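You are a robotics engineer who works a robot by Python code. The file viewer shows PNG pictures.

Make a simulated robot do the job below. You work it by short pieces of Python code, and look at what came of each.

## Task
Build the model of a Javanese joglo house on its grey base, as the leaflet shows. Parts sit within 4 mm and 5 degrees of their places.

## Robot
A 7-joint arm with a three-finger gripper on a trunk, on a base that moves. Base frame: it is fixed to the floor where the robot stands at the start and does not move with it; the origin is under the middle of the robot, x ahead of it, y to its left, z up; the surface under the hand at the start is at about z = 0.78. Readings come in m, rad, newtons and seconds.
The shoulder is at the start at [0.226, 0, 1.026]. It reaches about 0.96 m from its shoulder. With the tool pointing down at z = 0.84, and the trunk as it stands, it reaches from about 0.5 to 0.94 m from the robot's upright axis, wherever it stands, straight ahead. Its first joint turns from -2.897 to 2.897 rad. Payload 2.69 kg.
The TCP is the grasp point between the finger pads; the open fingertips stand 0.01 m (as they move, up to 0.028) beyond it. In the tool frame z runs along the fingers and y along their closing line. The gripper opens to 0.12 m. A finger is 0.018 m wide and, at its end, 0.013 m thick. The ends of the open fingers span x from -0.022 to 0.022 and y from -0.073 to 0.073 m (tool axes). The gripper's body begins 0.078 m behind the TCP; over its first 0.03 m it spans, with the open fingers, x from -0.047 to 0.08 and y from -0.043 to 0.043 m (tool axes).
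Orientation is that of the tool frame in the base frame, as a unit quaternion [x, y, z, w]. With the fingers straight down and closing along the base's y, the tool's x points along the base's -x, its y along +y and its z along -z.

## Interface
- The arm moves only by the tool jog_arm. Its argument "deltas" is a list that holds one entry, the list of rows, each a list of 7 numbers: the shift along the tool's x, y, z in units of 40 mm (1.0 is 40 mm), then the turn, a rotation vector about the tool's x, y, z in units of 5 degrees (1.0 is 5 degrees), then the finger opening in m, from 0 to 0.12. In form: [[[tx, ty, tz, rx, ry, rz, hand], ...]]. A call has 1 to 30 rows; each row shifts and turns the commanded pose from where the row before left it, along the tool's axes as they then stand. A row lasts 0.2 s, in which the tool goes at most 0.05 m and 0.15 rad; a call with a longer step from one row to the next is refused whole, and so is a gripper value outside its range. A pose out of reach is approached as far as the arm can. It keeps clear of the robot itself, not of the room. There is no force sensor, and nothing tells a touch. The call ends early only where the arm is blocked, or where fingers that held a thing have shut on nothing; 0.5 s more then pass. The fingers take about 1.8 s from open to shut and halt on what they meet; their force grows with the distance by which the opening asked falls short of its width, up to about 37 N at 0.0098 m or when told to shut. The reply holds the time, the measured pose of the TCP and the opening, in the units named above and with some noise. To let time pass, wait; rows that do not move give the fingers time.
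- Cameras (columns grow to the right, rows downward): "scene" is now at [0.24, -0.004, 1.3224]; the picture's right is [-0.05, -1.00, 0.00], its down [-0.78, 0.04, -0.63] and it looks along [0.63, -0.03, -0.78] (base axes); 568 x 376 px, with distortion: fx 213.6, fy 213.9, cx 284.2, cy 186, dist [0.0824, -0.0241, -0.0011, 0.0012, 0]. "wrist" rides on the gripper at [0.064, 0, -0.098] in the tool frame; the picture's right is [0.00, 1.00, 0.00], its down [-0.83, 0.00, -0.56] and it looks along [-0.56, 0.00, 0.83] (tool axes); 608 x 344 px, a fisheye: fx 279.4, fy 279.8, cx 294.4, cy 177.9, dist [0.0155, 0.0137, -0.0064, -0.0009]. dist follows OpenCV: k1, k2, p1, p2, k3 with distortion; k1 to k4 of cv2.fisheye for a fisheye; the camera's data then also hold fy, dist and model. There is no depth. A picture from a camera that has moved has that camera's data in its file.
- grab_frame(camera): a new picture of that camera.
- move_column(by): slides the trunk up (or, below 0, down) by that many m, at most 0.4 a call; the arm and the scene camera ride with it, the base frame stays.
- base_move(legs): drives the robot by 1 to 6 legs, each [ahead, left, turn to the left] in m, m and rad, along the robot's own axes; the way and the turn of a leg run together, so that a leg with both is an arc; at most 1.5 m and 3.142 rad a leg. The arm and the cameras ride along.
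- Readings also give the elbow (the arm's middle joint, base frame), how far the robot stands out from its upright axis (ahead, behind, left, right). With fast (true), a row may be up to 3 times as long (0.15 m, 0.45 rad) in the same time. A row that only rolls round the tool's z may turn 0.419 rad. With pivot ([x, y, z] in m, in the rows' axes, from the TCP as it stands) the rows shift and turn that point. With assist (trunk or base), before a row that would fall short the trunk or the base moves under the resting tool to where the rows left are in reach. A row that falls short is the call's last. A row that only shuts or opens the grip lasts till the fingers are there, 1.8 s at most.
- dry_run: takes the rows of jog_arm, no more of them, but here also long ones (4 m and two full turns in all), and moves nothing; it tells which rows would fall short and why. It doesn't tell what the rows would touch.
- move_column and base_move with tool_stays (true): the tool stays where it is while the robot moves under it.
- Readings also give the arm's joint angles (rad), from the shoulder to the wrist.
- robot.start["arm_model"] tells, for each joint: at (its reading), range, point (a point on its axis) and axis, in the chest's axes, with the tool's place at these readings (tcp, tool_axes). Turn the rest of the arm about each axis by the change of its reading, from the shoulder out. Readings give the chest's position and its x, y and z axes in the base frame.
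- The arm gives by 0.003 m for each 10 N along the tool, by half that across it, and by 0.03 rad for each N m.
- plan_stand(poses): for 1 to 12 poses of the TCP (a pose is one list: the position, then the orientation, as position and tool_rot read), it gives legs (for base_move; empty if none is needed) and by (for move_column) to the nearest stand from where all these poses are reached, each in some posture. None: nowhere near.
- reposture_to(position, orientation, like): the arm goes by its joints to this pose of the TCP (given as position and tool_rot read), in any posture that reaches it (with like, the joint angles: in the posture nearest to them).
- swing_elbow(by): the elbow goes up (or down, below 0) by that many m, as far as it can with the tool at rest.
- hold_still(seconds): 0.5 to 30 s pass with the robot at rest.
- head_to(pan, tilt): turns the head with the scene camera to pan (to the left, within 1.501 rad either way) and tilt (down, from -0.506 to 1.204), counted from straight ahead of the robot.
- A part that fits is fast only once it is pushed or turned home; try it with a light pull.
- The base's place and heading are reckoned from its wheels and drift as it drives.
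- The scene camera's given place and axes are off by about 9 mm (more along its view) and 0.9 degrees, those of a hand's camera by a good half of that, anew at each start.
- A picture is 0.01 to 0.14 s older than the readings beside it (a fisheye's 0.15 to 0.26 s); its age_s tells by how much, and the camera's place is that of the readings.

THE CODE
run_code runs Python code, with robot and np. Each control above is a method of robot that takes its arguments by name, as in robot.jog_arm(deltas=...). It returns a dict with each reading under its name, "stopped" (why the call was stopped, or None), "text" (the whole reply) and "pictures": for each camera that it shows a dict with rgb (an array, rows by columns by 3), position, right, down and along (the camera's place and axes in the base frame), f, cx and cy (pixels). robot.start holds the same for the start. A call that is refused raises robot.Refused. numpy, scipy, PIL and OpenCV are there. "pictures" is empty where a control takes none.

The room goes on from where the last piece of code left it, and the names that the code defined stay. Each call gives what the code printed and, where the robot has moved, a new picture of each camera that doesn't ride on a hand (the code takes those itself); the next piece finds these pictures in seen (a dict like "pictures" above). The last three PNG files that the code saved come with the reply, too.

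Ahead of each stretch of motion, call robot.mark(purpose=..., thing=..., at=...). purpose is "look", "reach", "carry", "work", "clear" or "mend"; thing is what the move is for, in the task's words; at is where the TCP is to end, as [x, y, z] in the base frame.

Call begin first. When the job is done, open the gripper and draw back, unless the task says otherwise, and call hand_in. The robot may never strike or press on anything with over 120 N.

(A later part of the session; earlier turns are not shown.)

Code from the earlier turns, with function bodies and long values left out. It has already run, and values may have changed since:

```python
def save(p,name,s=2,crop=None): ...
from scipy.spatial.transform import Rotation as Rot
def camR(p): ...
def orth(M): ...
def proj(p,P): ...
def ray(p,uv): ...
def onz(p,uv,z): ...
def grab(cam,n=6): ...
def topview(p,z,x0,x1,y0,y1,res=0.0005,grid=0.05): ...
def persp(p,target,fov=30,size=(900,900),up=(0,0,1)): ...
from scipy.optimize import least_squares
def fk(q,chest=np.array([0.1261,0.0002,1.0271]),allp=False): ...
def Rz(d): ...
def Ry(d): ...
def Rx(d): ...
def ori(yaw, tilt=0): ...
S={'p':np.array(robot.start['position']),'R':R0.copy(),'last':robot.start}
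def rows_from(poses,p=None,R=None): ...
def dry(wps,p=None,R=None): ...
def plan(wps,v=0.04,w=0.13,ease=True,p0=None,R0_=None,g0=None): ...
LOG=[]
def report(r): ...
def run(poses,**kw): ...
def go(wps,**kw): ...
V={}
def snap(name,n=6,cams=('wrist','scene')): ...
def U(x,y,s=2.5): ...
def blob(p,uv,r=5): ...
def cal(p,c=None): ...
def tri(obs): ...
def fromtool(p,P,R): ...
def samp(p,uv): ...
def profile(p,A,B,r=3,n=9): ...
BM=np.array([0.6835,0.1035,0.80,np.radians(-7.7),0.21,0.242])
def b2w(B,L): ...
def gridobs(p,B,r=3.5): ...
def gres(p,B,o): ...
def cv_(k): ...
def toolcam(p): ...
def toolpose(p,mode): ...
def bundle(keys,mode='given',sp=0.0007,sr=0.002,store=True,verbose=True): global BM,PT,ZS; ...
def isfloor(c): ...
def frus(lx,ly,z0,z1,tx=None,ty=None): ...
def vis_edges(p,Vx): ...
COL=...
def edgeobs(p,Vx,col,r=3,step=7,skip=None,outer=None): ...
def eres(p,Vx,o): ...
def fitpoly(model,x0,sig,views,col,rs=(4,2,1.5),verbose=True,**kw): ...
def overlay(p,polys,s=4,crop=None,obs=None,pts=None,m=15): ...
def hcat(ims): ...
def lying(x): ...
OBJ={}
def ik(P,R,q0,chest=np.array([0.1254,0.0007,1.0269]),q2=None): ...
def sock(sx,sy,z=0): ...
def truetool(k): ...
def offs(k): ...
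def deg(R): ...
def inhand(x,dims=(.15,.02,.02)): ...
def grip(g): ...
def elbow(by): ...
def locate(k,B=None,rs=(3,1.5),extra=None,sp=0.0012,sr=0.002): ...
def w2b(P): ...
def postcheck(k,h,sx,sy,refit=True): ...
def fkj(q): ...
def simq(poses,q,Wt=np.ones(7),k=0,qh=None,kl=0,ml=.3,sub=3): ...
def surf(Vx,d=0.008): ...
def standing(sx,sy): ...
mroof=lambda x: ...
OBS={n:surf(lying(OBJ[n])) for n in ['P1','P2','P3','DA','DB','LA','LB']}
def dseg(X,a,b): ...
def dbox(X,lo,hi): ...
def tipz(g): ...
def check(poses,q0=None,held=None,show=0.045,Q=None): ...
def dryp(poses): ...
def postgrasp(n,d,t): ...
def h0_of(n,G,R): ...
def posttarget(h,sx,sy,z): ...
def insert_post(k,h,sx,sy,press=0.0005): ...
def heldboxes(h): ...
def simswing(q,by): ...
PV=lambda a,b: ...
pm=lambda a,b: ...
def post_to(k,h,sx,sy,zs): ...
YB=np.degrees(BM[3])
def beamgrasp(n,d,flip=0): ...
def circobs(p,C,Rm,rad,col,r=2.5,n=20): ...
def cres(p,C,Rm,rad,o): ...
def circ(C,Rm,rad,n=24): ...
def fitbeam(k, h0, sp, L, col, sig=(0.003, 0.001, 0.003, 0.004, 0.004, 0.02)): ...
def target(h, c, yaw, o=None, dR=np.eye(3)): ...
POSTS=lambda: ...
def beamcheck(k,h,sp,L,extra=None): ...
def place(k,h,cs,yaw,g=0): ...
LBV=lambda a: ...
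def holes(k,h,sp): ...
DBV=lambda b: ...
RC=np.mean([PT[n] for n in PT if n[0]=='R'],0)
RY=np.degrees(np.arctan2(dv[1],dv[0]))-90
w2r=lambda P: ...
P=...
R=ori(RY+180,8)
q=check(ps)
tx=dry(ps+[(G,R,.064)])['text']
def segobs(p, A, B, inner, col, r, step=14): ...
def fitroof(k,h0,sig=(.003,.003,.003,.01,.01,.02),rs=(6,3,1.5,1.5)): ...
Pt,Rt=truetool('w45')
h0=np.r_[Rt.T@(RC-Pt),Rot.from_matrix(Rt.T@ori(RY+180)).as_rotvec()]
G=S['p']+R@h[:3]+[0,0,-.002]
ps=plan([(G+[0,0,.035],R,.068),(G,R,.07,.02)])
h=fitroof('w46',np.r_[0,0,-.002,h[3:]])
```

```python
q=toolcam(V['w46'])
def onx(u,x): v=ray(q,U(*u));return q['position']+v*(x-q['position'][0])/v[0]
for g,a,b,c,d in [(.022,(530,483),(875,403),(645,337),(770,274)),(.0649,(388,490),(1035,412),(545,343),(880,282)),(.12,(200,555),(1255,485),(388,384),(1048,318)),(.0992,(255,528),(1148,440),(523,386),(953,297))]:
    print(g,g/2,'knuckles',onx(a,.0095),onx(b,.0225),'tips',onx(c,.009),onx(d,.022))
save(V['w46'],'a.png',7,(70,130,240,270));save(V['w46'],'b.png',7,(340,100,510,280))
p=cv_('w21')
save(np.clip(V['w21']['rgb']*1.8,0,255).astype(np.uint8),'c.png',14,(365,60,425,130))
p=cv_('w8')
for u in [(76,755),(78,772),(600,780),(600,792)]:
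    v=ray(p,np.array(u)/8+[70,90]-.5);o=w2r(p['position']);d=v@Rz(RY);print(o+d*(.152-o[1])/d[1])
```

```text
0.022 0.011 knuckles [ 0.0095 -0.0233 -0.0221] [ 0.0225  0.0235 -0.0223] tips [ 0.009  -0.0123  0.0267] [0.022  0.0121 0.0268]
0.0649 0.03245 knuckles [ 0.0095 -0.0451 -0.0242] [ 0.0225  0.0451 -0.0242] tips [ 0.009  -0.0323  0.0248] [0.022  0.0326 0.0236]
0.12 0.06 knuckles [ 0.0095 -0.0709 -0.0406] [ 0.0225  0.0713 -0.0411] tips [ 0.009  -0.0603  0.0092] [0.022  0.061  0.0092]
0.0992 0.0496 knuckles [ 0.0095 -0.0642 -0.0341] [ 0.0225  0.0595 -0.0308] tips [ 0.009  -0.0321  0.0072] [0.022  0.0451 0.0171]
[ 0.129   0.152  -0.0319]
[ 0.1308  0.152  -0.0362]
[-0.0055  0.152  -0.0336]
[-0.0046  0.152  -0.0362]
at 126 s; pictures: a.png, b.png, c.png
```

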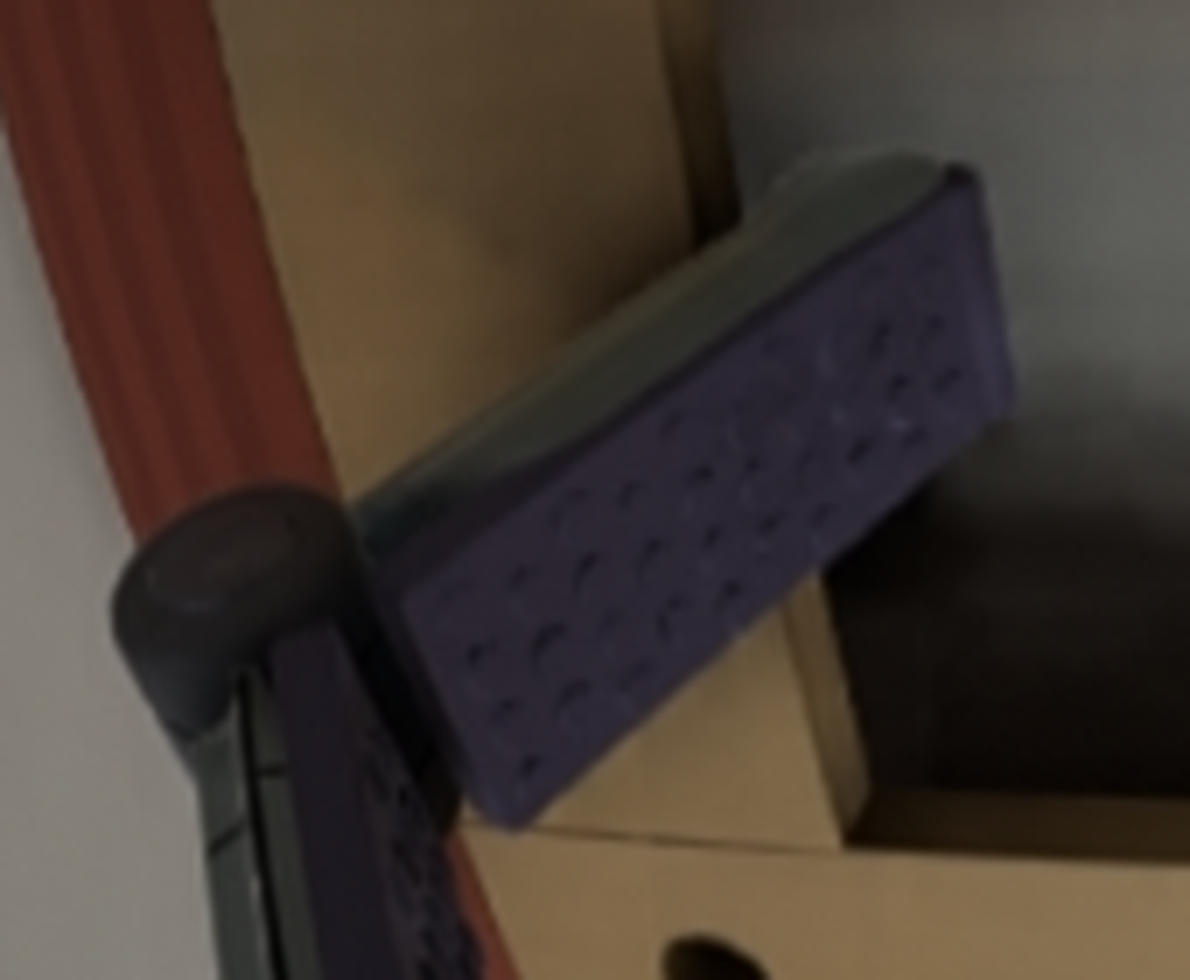

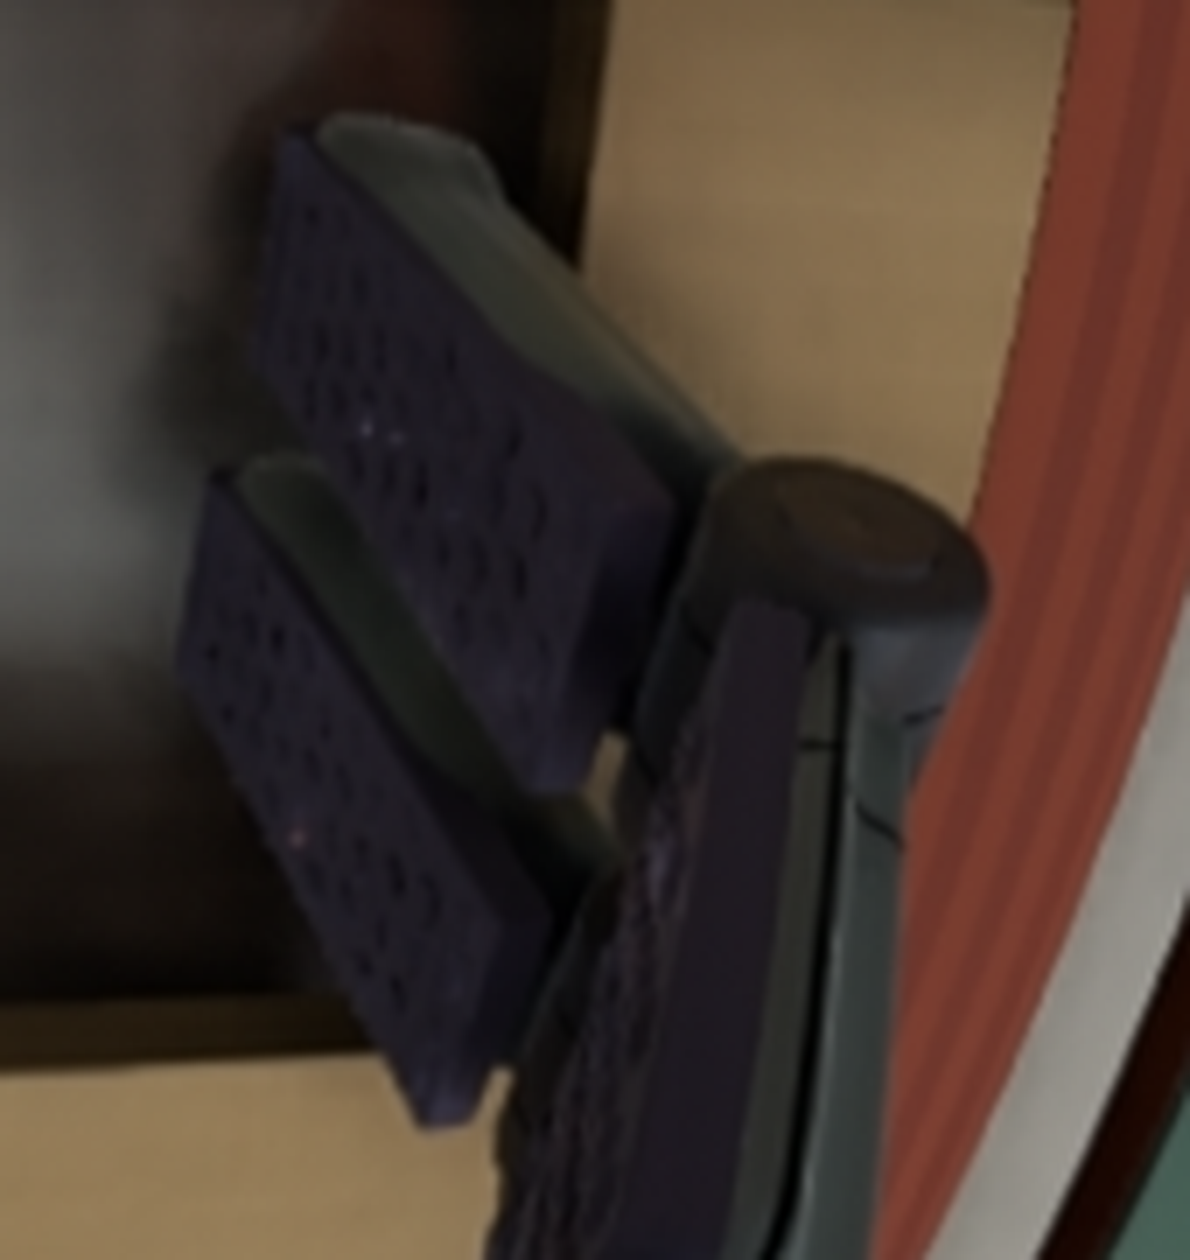

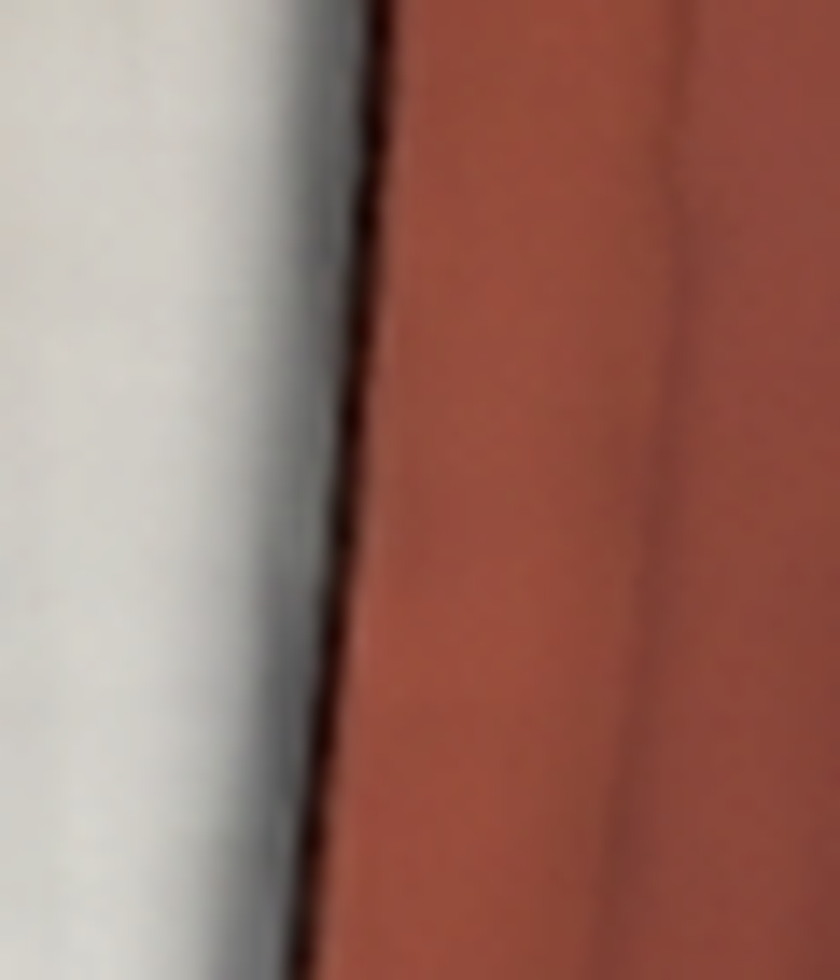

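```python
G2=G+R[:,1]*.005+[0,0,-.0132]
robot.mark(purpose='mend',thing='deeper spread grip in the lower roof',at=list(G2))
r=run([(G+R[:,1]*.002,R,.088),(G+R[:,1]*.004,R,.078),(G+R[:,1]*.005,R,.078),(G2+[0,0,.007],R,.078),(G2,R,.078),(G2,R,.078),(G2,R,.091),(G2,R,.091)])
snap('47',cams=('wrist',));h=fitroof('w47',np.r_[-.002,0,-.0133,h[3:]])
```

```text
t 132.2 stopped None pos [ 0.8822 -0.3353  0.8067] err mm [-1.8202  0.7157  0.7917] rot err deg [-0.4   0.32 -0.36] grip 0.0868
   q [0.168, 1.642, 1.73, 0.642, 1.475, 1.419, -0.627] elbow [0.5749, -0.0949, 1.0465] chest [0.1249, 0.0008, 1.0268] base [-0.0, 0.0012, -0.001]
roof [ 0.0021  0.0014 -0.0123  0.0078 -0.136  -0.0134  0.005   0.0802  0.1102  0.1493  0.1793] [7, 20, 4, 16, 15, 9, 16, 17] [12, 20, 20, 0] 0.1
at 132 s; pictures: scene, h.png
```

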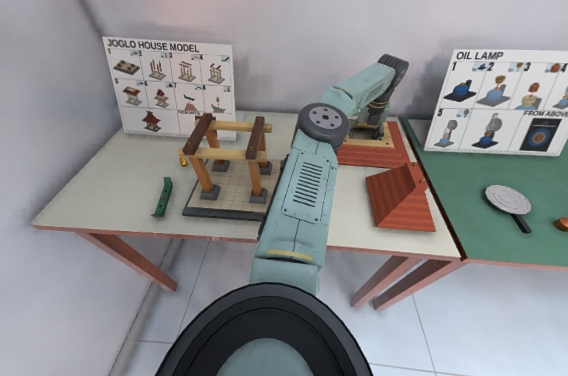

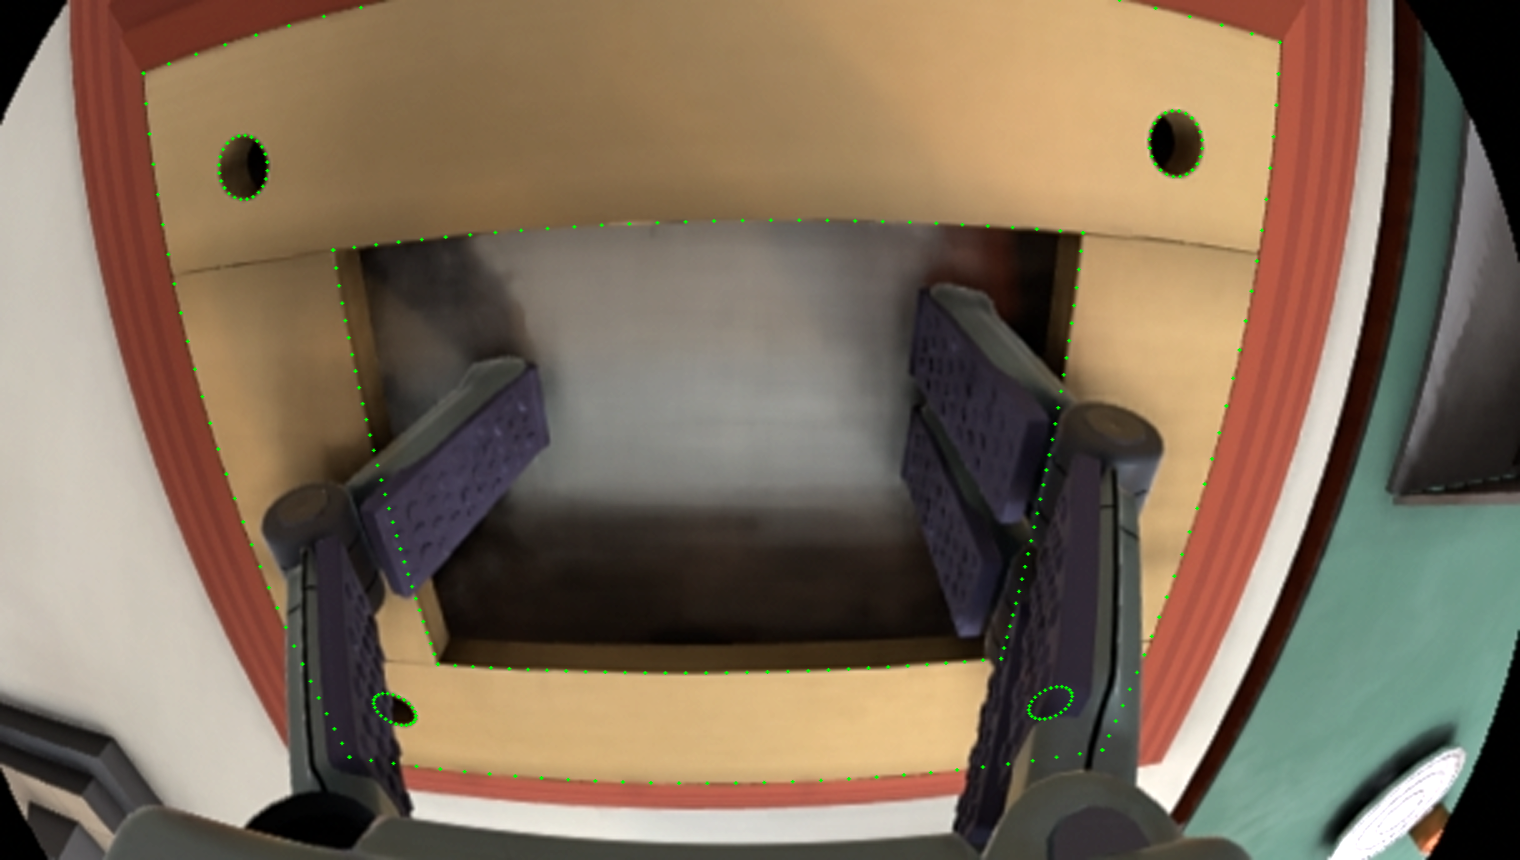

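```python
print(onx((305,510),.0095),onx((1110,428),.0225),onx((533,365),.009),onx((923,290),.022))
robot.mark(purpose='carry',thing='lower roof onto the four pins',at=list(b2w(BM,[0,0,.176])))
r=run([(G2+[0,0,z],R,.091) for z in [.003,.009,.015]])
snap('48');h2=fitroof('w48',h)
```

```text
[ 0.0095 -0.0573 -0.0295] [ 0.0225  0.0549 -0.028 ] [ 0.009  -0.0323  0.0153] [0.022  0.0401 0.0201]
t 133.3 stopped None pos [ 0.8825 -0.3356  0.8198] err mm [-1.5202  0.4157 -1.1083] rot err deg [ 0.28  0.15 -0.31] grip 0.0863
   q [0.182, 1.66, 1.728, 0.618, 1.473, 1.443, -0.616] elbow [0.5737, -0.0981, 1.0524] chest [0.1252, 0.0006, 1.0267] base [-0.0, 0.0012, -0.001]
roof [ 0.002   0.0015 -0.0123  0.0082 -0.1375 -0.0134  0.005   0.0802  0.1102  0.1493  0.1793] [7, 21, 4, 16, 15, 9, 16, 17] [12, 20, 20, 0] 0.11
at 133 s; pictures: scene, h.png
```

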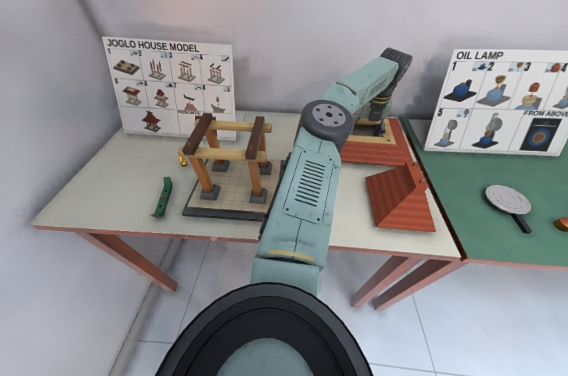

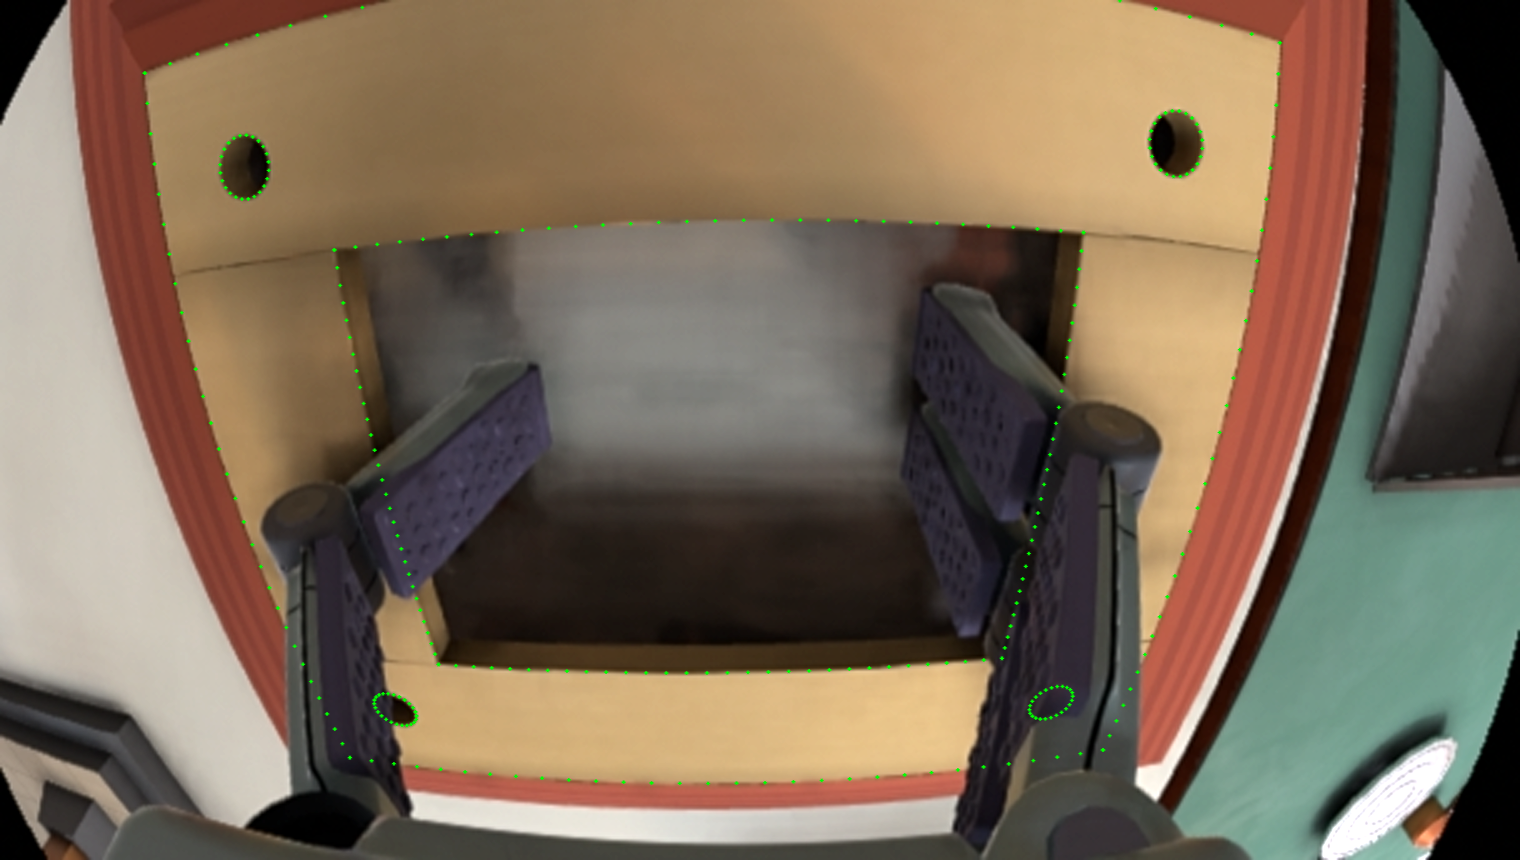

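```python
h=h2;OFF=np.array([-.001,.0003,-.002])
T,Rb=target(h,[0,0,.202],180);print(T)
ps=plan([(G2+[-.012,.015,.075],R,.091),((.835,-.25,1.0),R,.091),((.77,-.12,1.045),Rb,.091),(T+[0,0,.04],Rb,.091),(T,Rb,.091,.014)],v=.028)
q=check(ps[:-3],held=[((-.14,-.153,-.03),(0,.153,.028)),((0,-.153,-.013),(.14,.153,.047))]);tx=dry(ps[-30:])['text'];print(tx)
Rh=Rot.from_rotvec(h[3:]).as_matrix();eave=surf(frus(.276,.304,.036,.039),.01);eave=eave[(abs(eave[:,0])>.13)|(abs(eave[:,1])>.145)]@Rh.T+h[:3]
from scipy.spatial import cKDTree
tree=cKDTree(np.vstack([v for k,v in OBS.items() if k!='table']));dm=[tree.query(eave@R_.T+P_)[0].min().round(3) for P_,R_,_ in ps];print(np.array(dm))
if tx=='every row is in reach' and min(dm)>.02:
    r=run(ps);snap('49');h=fitroof('w49',h);locate('w49')
    def roofpose(k,h):
        P,R=truetool(k);Rh=R@Rot.from_rotvec(h[3:6]).as_matrix();c=P+R@h[:3];E=np.array([w2b(c+Rh@[a*.055,-b*.07,.01])-[a*.055,b*.07,0] for a in(1,-1) for b in(1,-1)]);print((E*1000).round(1));return E
    E=roofpose('w49',h)
    save(overlay(cv_('w49'),[v for v,_ in POSTS()]+[LBV(1),LBV(-1),DBV(1),DBV(-1)],2.5,crop=(0,0,608,344)),'a.png',1)
```

```text
[0.6797 0.1041 0.9973]
23 rows; qend [-1.24  1.91  1.19  1.82  1.2   1.71 -0.54] margin [1.62 0.14 0.84 0.6  1.4  0.29 2.21] elbow [0.364 0.307 1.16 ]
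    {'table-fing': (0.036, 0), 'table-held': (0.009, 0), 'FR-fing': (0.032, 16), 'FR-held': (0.004, 22), 'NR-fing': (0.04, 22), 'NR-held': (0.005, 15), 'FL-fing': (0.039, 22), 'FL-held': (0.002, 22), 'NL-fing': (0.041, 22), 'NL-held': (0.006, 22), 'beamF-held': (0.022, 10), 'beamN-held': (0.026, 16), 'beamR-fing': (0.031, 22), 'beamR-held': (0.005, 22), 'beamL-fing': (0.03, 22), 'beamL-held': (0.004, 22)}
every row is in reach
[0.055 0.061 0.065 0.068 0.069 0.063 0.064 0.069 0.061 0.048 0.04  0.031 0.026 0.031 0.03  0.027 0.03  0.025 0.034 0.05  0.06  0.066 0.065 0.059
 0.053 0.052]
t 138.7 stopped None pos [0.6808 0.1044 0.9959] err mm [ 1.136   0.3442 -1.3842] rot err deg [ 0.    0.14 -0.27] grip 0.0869
   q [-1.244, 1.829, 1.216, 1.874, 1.276, 1.695, -0.555] elbow [0.3727, 0.3151, 1.127] chest [0.1272, 0.0006, 1.0252] base [-0.0, 0.0012, -0.001]
roof [ 0.0021  0.0018 -0.0123  0.0103 -0.1404 -0.0138  0.005   0.0803  0.1102  0.1493  0.1793] [7, 21, 4, 16, 14, 9, 16, 16] [12, 20, 20, 0] 0.11
w49 n 32 [0, 3, 0, 0] d [-0.6  0.9 -4.3 -0.7 -0.6 -3.8] med 0.62 offs [1.0715 1.9    2.1139] [ 0.07 -0.1  -0.15]
[[  2.    1.5 196.3]
 [  1.7   1.5 195.8]
 [  2.    1.7 196.5]
 [  1.7   1.7 196. ]]
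at 139 s; pictures: scene, h.png, a.png
```

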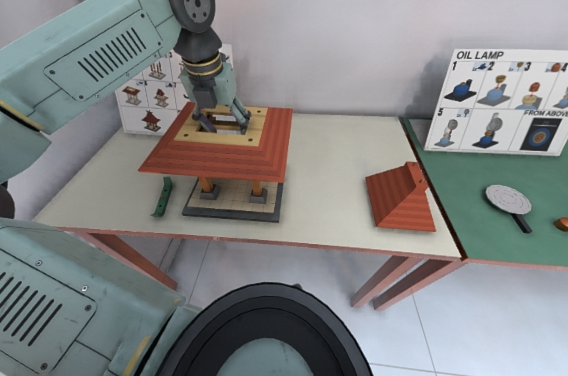

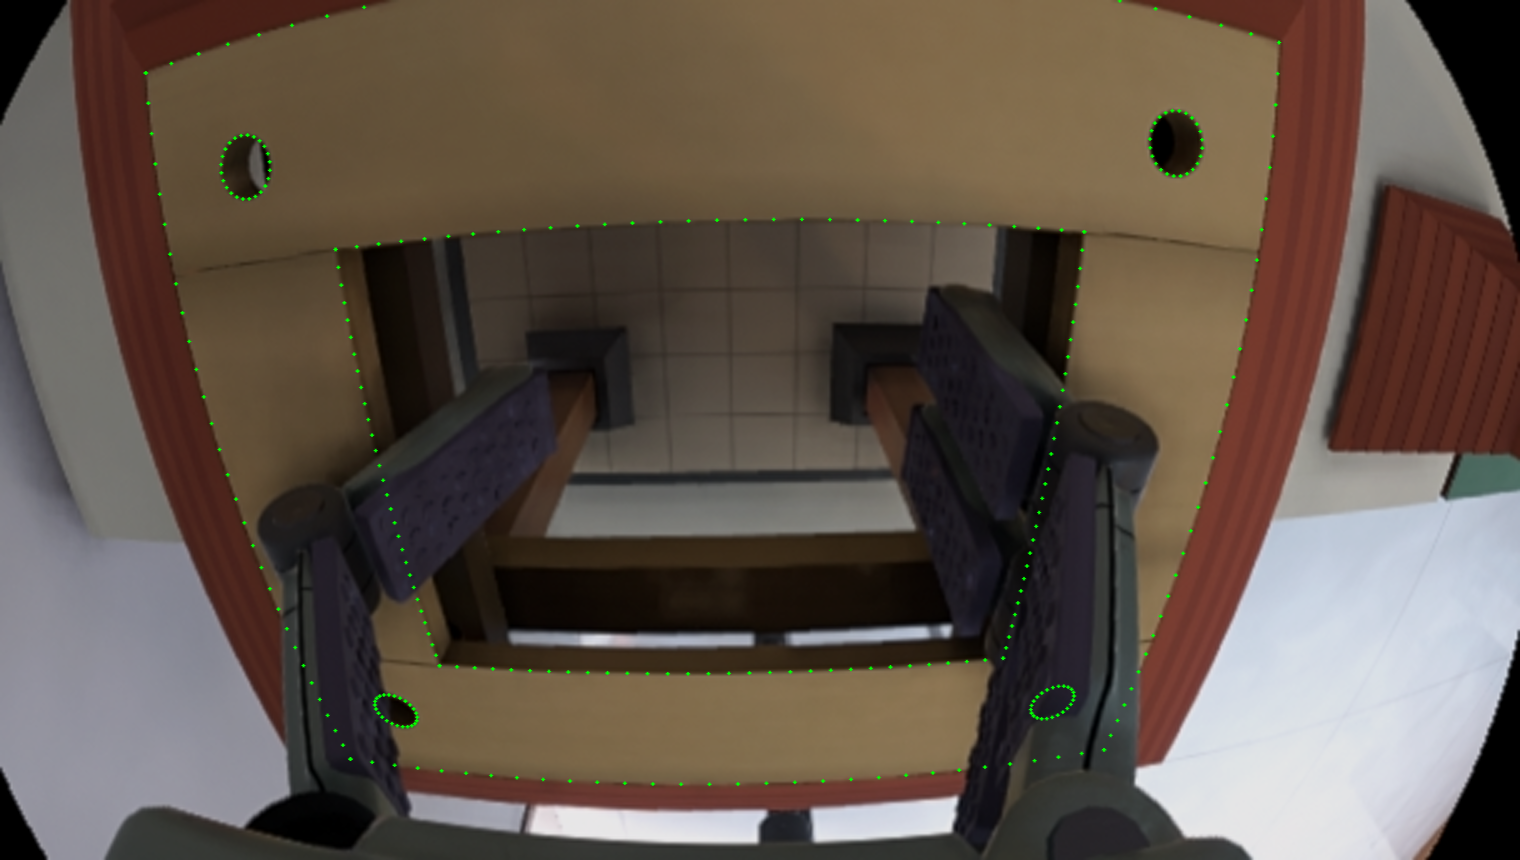

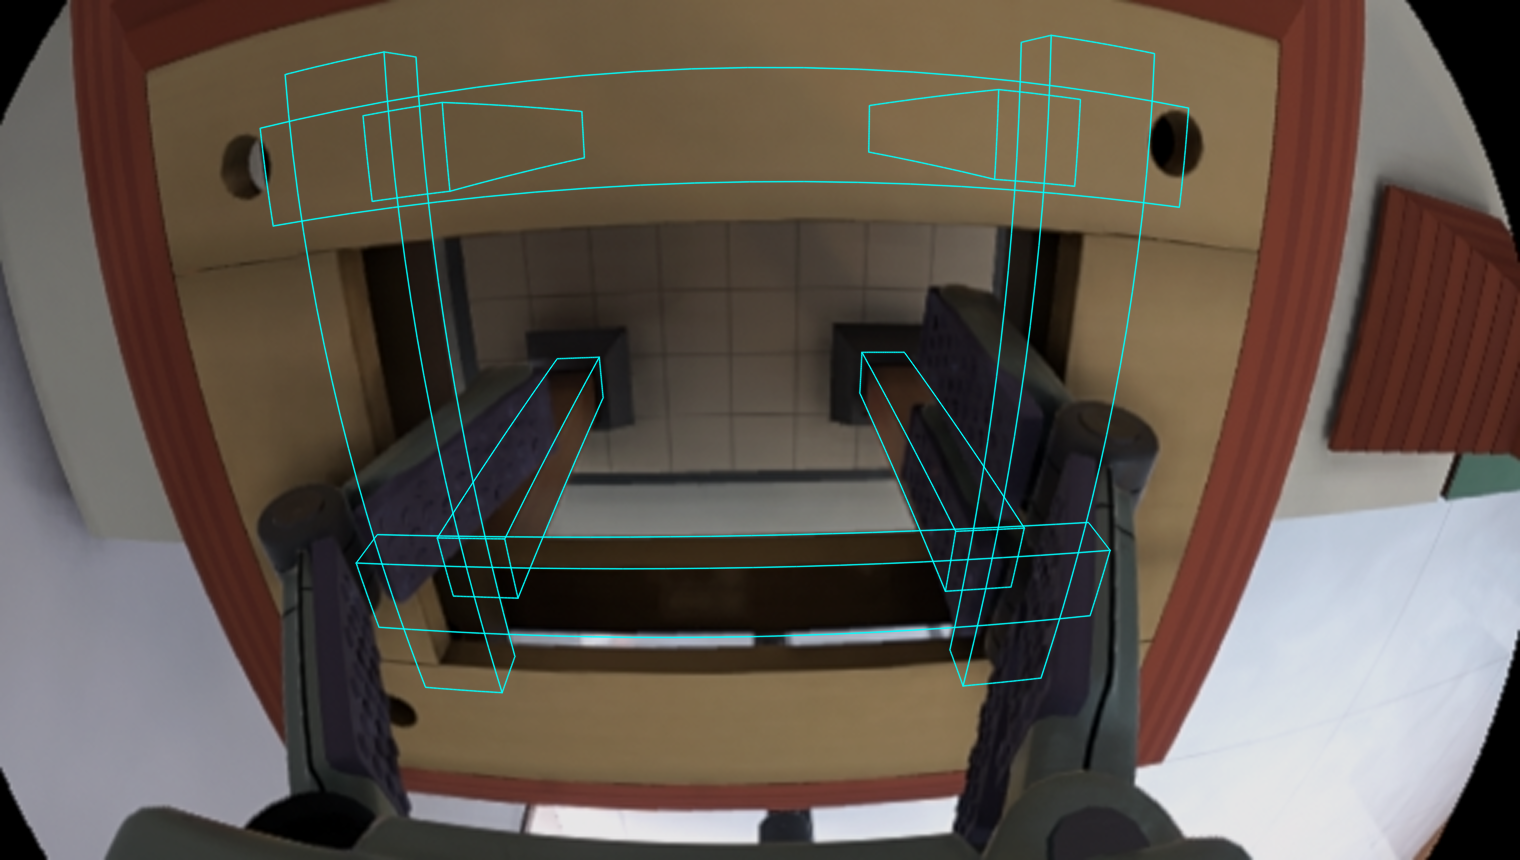

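```python
bm=lambda lx,ly,z0:(lambda x:b2w(BM,frus(lx,ly,0,.014)@Rz(np.degrees(x[3])).T+[x[0],x[1],z0+x[2]]))
sgm=[.001,.001,.0005,.005]
xN=fitpoly(bm(.022,.1984,.1505),[-.055,0,0,0],sgm,[cv_(k) for k in ['w38','w39','w42','w43','w44']],'light',rs=(2,1.5),outer=lambda c:not COL['light'](c) and c.sum()>200)
xF=fitpoly(bm(.022,.1984,.1505),[.055,0,0,0],sgm,[cv_(k) for k in ['w38','w39','w42','w43','w44']],'light',rs=(2,1.5))
xR=fitpoly(bm(.148,.022,.1645),[0,-.07,0,0],sgm,[cv_(k) for k in ['w42','w43','w44']],'dark',rs=(2,1.5))
xL=fitpoly(bm(.148,.022,.1645),[0,.07,0,0],sgm,[cv_(k) for k in ['w44']],'dark',rs=(2,1.5))
COL['shade']=lambda c:c.sum()<130 and c[0]>1.25*c[2]
BE=[(bm(.022,.1984,.1505)(xN),'shade'),(bm(.148,.022,.1645)(xR),'shade'),(bm(.148,.022,.1645)(xL),'shade')]
locate('w49',extra=BE,rs=(3,2,1.5));E=roofpose('w49',h)
p=dict(cv_('w49'));p['rgb']=(255*(p['rgb']/255.)**.5).astype(np.uint8)
save(overlay(p,[v for v,_ in BE],5,crop=(130,80,450,280)),'a.png',1)
for k in ['s36','s45','s49']: print(k,V[k]['position'],V[k]['along'])
locate('s49',sp=.001,sr=.001,rs=(1.5,1),extra=[(mroof(OBJ['UR']),'red')])
rm=lambda x:b2w(BM,frus(.276,.305,-.0255,.01,.15,.18)@Rz(np.degrees(x[3])).T+x[:3])
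x=fitpoly(rm,[.002,.0015,.194,0],[.005,.005,.005,.01],[cv_('s49')],'red')
save(overlay(cv_('s49'),[rm(x)],7),'b.png',1)
```

```text
fit [-0.055   0.0002 -0.0009  0.003 ] sd [0.0002 0.0002 0.0002 0.0009] [(30, 0.27), (33, 0.28), (20, 0.53), (22, 0.49), (24, 0.37)]
fit [ 0.0545 -0.0005  0.0003  0.0102] sd [0.     0.     0.0001 0.0003] [(72, 0.33), (78, 0.29), (61, 0.28), (68, 0.27), (72, 0.27)]
fit [-0.0002 -0.0707 -0.0012  0.0009] sd [0.0001 0.0003 0.0003 0.0011] [(38, 0.34), (39, 0.15), (39, 0.28)]
fit [ 0.      0.0692 -0.0011 -0.0004] sd [0.001  0.     0.0002 0.0005] [(58, 0.16)]
w49 n 32 [1, 3, 0, 0, 17, 2, 5] d [ 2.1  0.3 -4.2 -2.4 -8.8 -6.4] med 0.76 offs [1.1356 0.0831 1.9419] [ 0.57 -0.09 -0.22]
[[  2.4  -0.4 196.6]
 [  1.9  -0.4 194.9]
 [  2.4  -0.  196.9]
 [  1.9  -0.  195.3]]
s36 [ 0.24   -0.0041  1.323 ] [ 0.6289 -0.0299 -0.7769]
s45 [ 0.24   -0.004   1.3226] [ 0.6288 -0.03   -0.777 ]
s49 [ 0.2402 -0.004   1.3217] [ 0.6287 -0.03   -0.7771]
s49 n 15 [0, 0, 0, 0, 14] d [ 0.3  0.   0.3  0.2 -0.3  0.2] med 0.52 offs [-360.9699 -116.6327  212.9634] [ -6.28 -64.9    5.67]
fit [ 0.0059  0.0017  0.1882 -0.0045] sd [0.0004 0.0002 0.0004 0.0018] [(44, 0.15)]
at 139 s; pictures: a.png, b.png
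```

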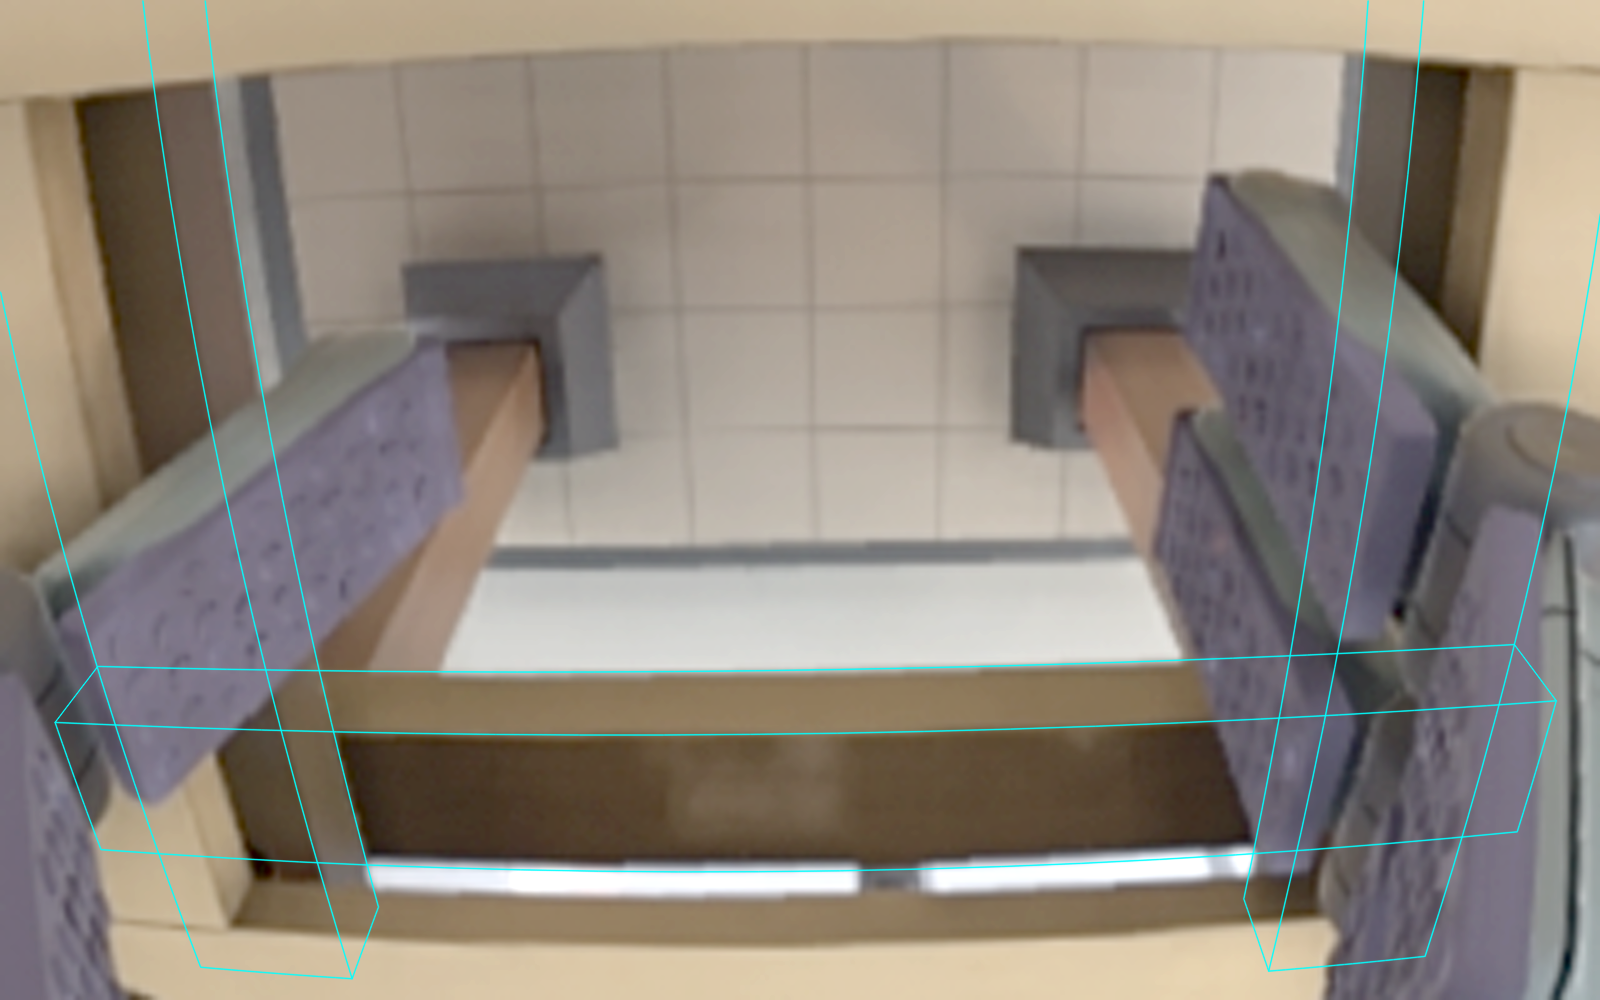

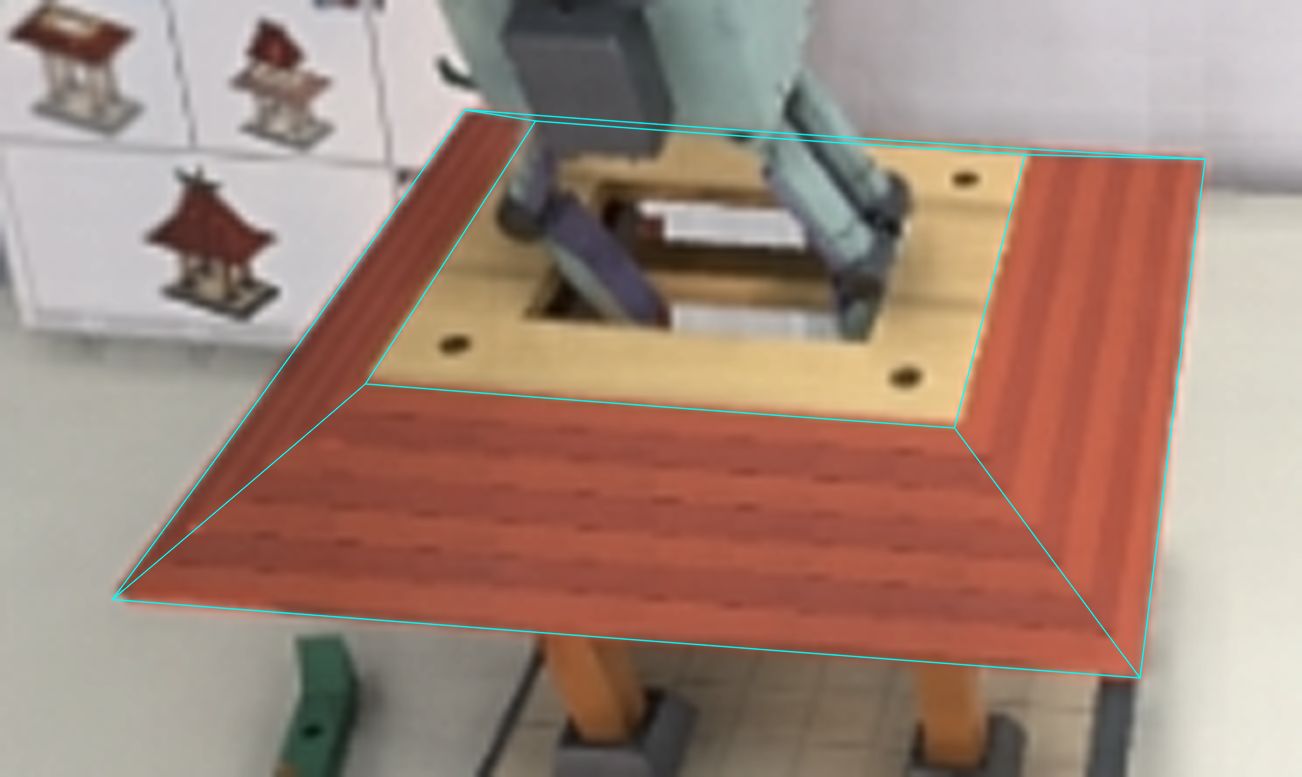

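```python
snap('50');print(V['w49']['position'],V['w50']['position'],V['w50']['age_s'],np.abs(V['w50']['rgb'].astype(float)-V['w49']['rgb']).mean())
h=fitroof('w50',h);locate('w50');E=roofpose('w50',h)
locate('w50',extra=BE,rs=(3,2,1.5));E=roofpose('w50',h)
print(len(ps),[ (p_[0][2]).round(4) for p_ in ps[-4:]],[l[2]['time'] for l in LOG[-3:]])
```

```text
[0.7289 0.0985 1.1011] [0.7289 0.0985 1.1011] 0.197 0.6578501121991024
roof [ 0.0021  0.0018 -0.0123  0.0104 -0.1405 -0.0139  0.005   0.0803  0.1102  0.1493  0.1793] [7, 21, 4, 16, 14, 9, 16, 16] [12, 20, 20, 0] 0.1
w50 n 32 [0, 3, 0, 0] d [-0.5  0.9 -4.2 -0.4 -0.9 -4.4] med 0.59 offs [1.0271 1.8065 2.0971] [ 0.1  -0.13 -0.13]
[[  1.9   1.4 196.3]
 [  1.7   1.4 195.8]
 [  1.9   1.6 196.5]
 [  1.7   1.6 195.9]]
w50 n 33 [0, 3, 0, 0, 18, 1, 5] d [ 2.1  0.2 -4.3 -2.7 -8.8 -6.2] med 0.97 offs [1.2097 0.0818 2.0114] [ 0.56 -0.07 -0.23]
[[  2.4  -0.4 196.7]
 [  2.   -0.4 195. ]
 [  2.4   0.  197. ]
 [  2.    0.  195.3]]
26 [np.float64(1.0352), np.float64(1.0232), np.float64(1.006), np.float64(0.9973)] [132.2, 133.3, 138.7]
at 139 s; pictures: h.png
```

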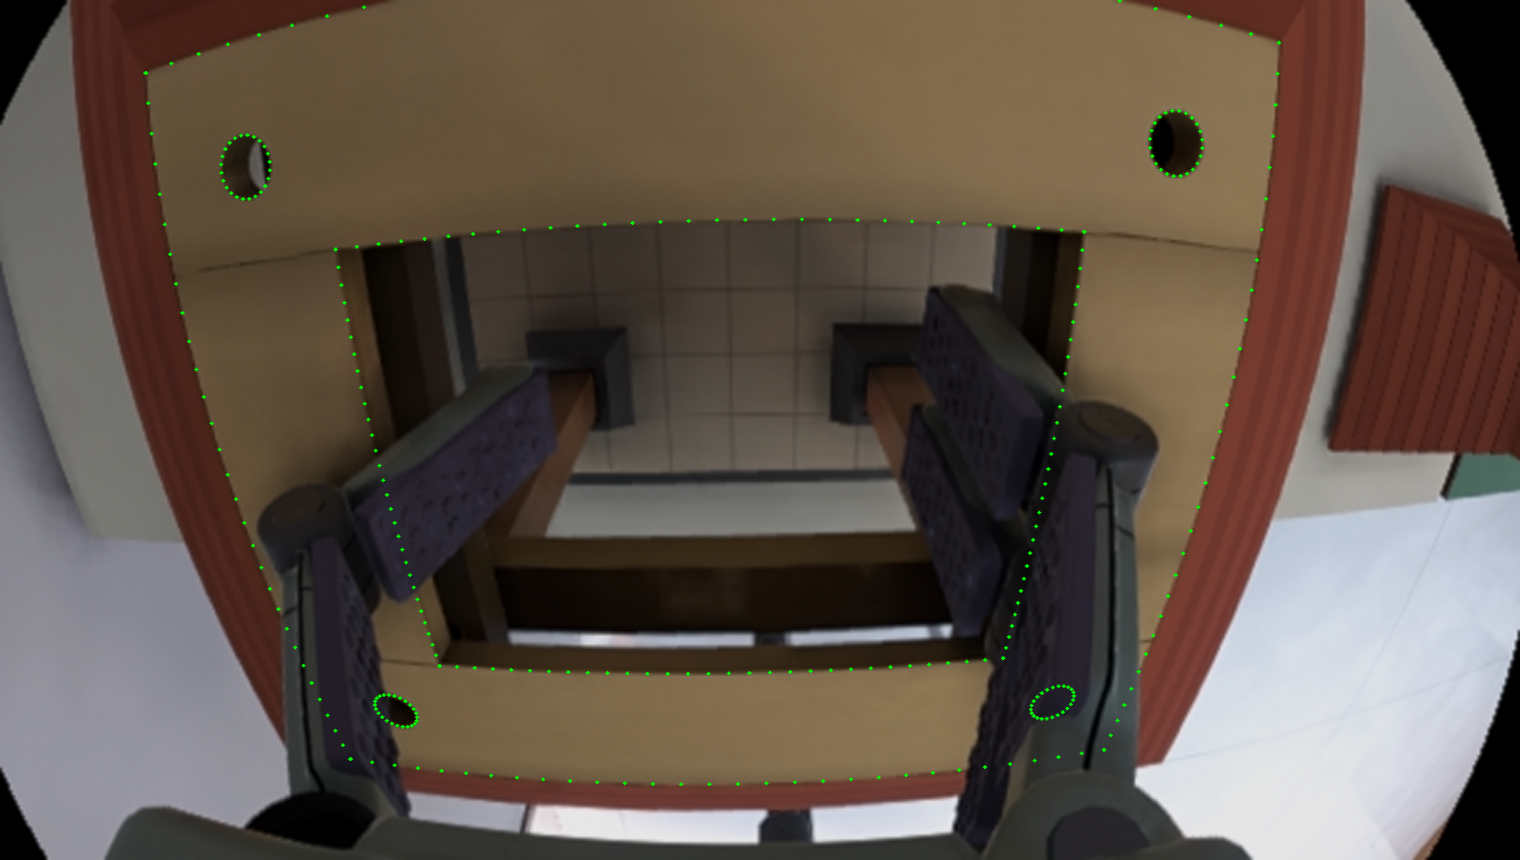

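```python
P=S['p']+Rz(YB)@[-.0015,-.0007,-.004]
r=run([(P,S['R'],.091),(P,S['R'],.091)])
snap('51');h=fitroof('w51',h);locate('w51');E=roofpose('w51',h)
COL['shade']=lambda c:c.sum()<130 and c[0]>1.15*c[2]
locate('w51',extra=BE,rs=(3,3,2));E=roofpose('w51',h)
p=dict(cv_('w51'));p['rgb']=(255*(p['rgb']/255.)**.5).astype(np.uint8)
save(overlay(p,[v for v,_ in BE],4,crop=(70,30,500,300),pts=np.vstack([circ(sock(a,b,.1845),np.eye(3),.002,10) for a in(-1,1) for b in(-1,1)])),'a.png',1)
locate('s51',sp=.001,sr=.001,rs=(1.5,1),extra=[(mroof(OBJ['UR']),'red')])
x=fitpoly(rm,[0,0,E[:,2].mean(),0],[.005,.005,.0002,.01],[cv_('s51')],'red')
```

```text
t 139.2 stopped None pos [0.6792 0.1043 0.9924] err mm [ 1.1173  0.7338 -0.8842] rot err deg [-0.11  0.15 -0.28] grip 0.0869
   q [-1.25, 1.824, 1.22, 1.887, 1.279, 1.689, -0.559] elbow [0.3652, 0.3147, 1.1279] chest [0.1272, 0.0007, 1.0252] base [-0.0, 0.0012, -0.001]
roof [ 0.0021  0.0018 -0.0123  0.0103 -0.1409 -0.0138  0.005   0.0802  0.1102  0.1493  0.1793] [7, 21, 4, 16, 14, 9, 16, 16] [12, 20, 20, 0] 0.1
w51 n 29 [0, 1, 0, 0] d [ 1.8 -0.5 -3.4  0.6  1.1  0.2] med 0.56 offs [1.6938 0.2092 0.5326] [-0.06 -0.06 -0.27]
[[  1.4  -0.9 190.5]
 [  0.8  -0.9 190.3]
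 [  1.4  -0.5 190.7]
 [  0.8  -0.4 190.6]]
w51 n 29 [0, 1, 0, 0, 13, 1, 5] d [ 2.8 -0.5 -3.2  0.9 -2.1 -0.1] med 0.48 offs [ 1.5008 -0.4144  0.3796] [ 0.11 -0.11 -0.33]
[[  1.4  -1.6 190.6]
 [  0.7  -1.6 190. ]
 [  1.4  -1.  190.8]
 [  0.7  -1.  190.2]]
s51 n 12 [0, 0, 0, 0, 14] d [ 0.3  0.1  0.2  0.1 -0.3 -0.1] med 0.44 offs [-359.4769 -116.0437  216.9407] [ -6.29 -64.9    5.69]
fit [ 0.003   0.0017  0.1843 -0.0031] sd [0.0004 0.0002 0.0004 0.0017] [(41, 0.13)]
at 139 s; pictures: scene, h.png, a.png
```

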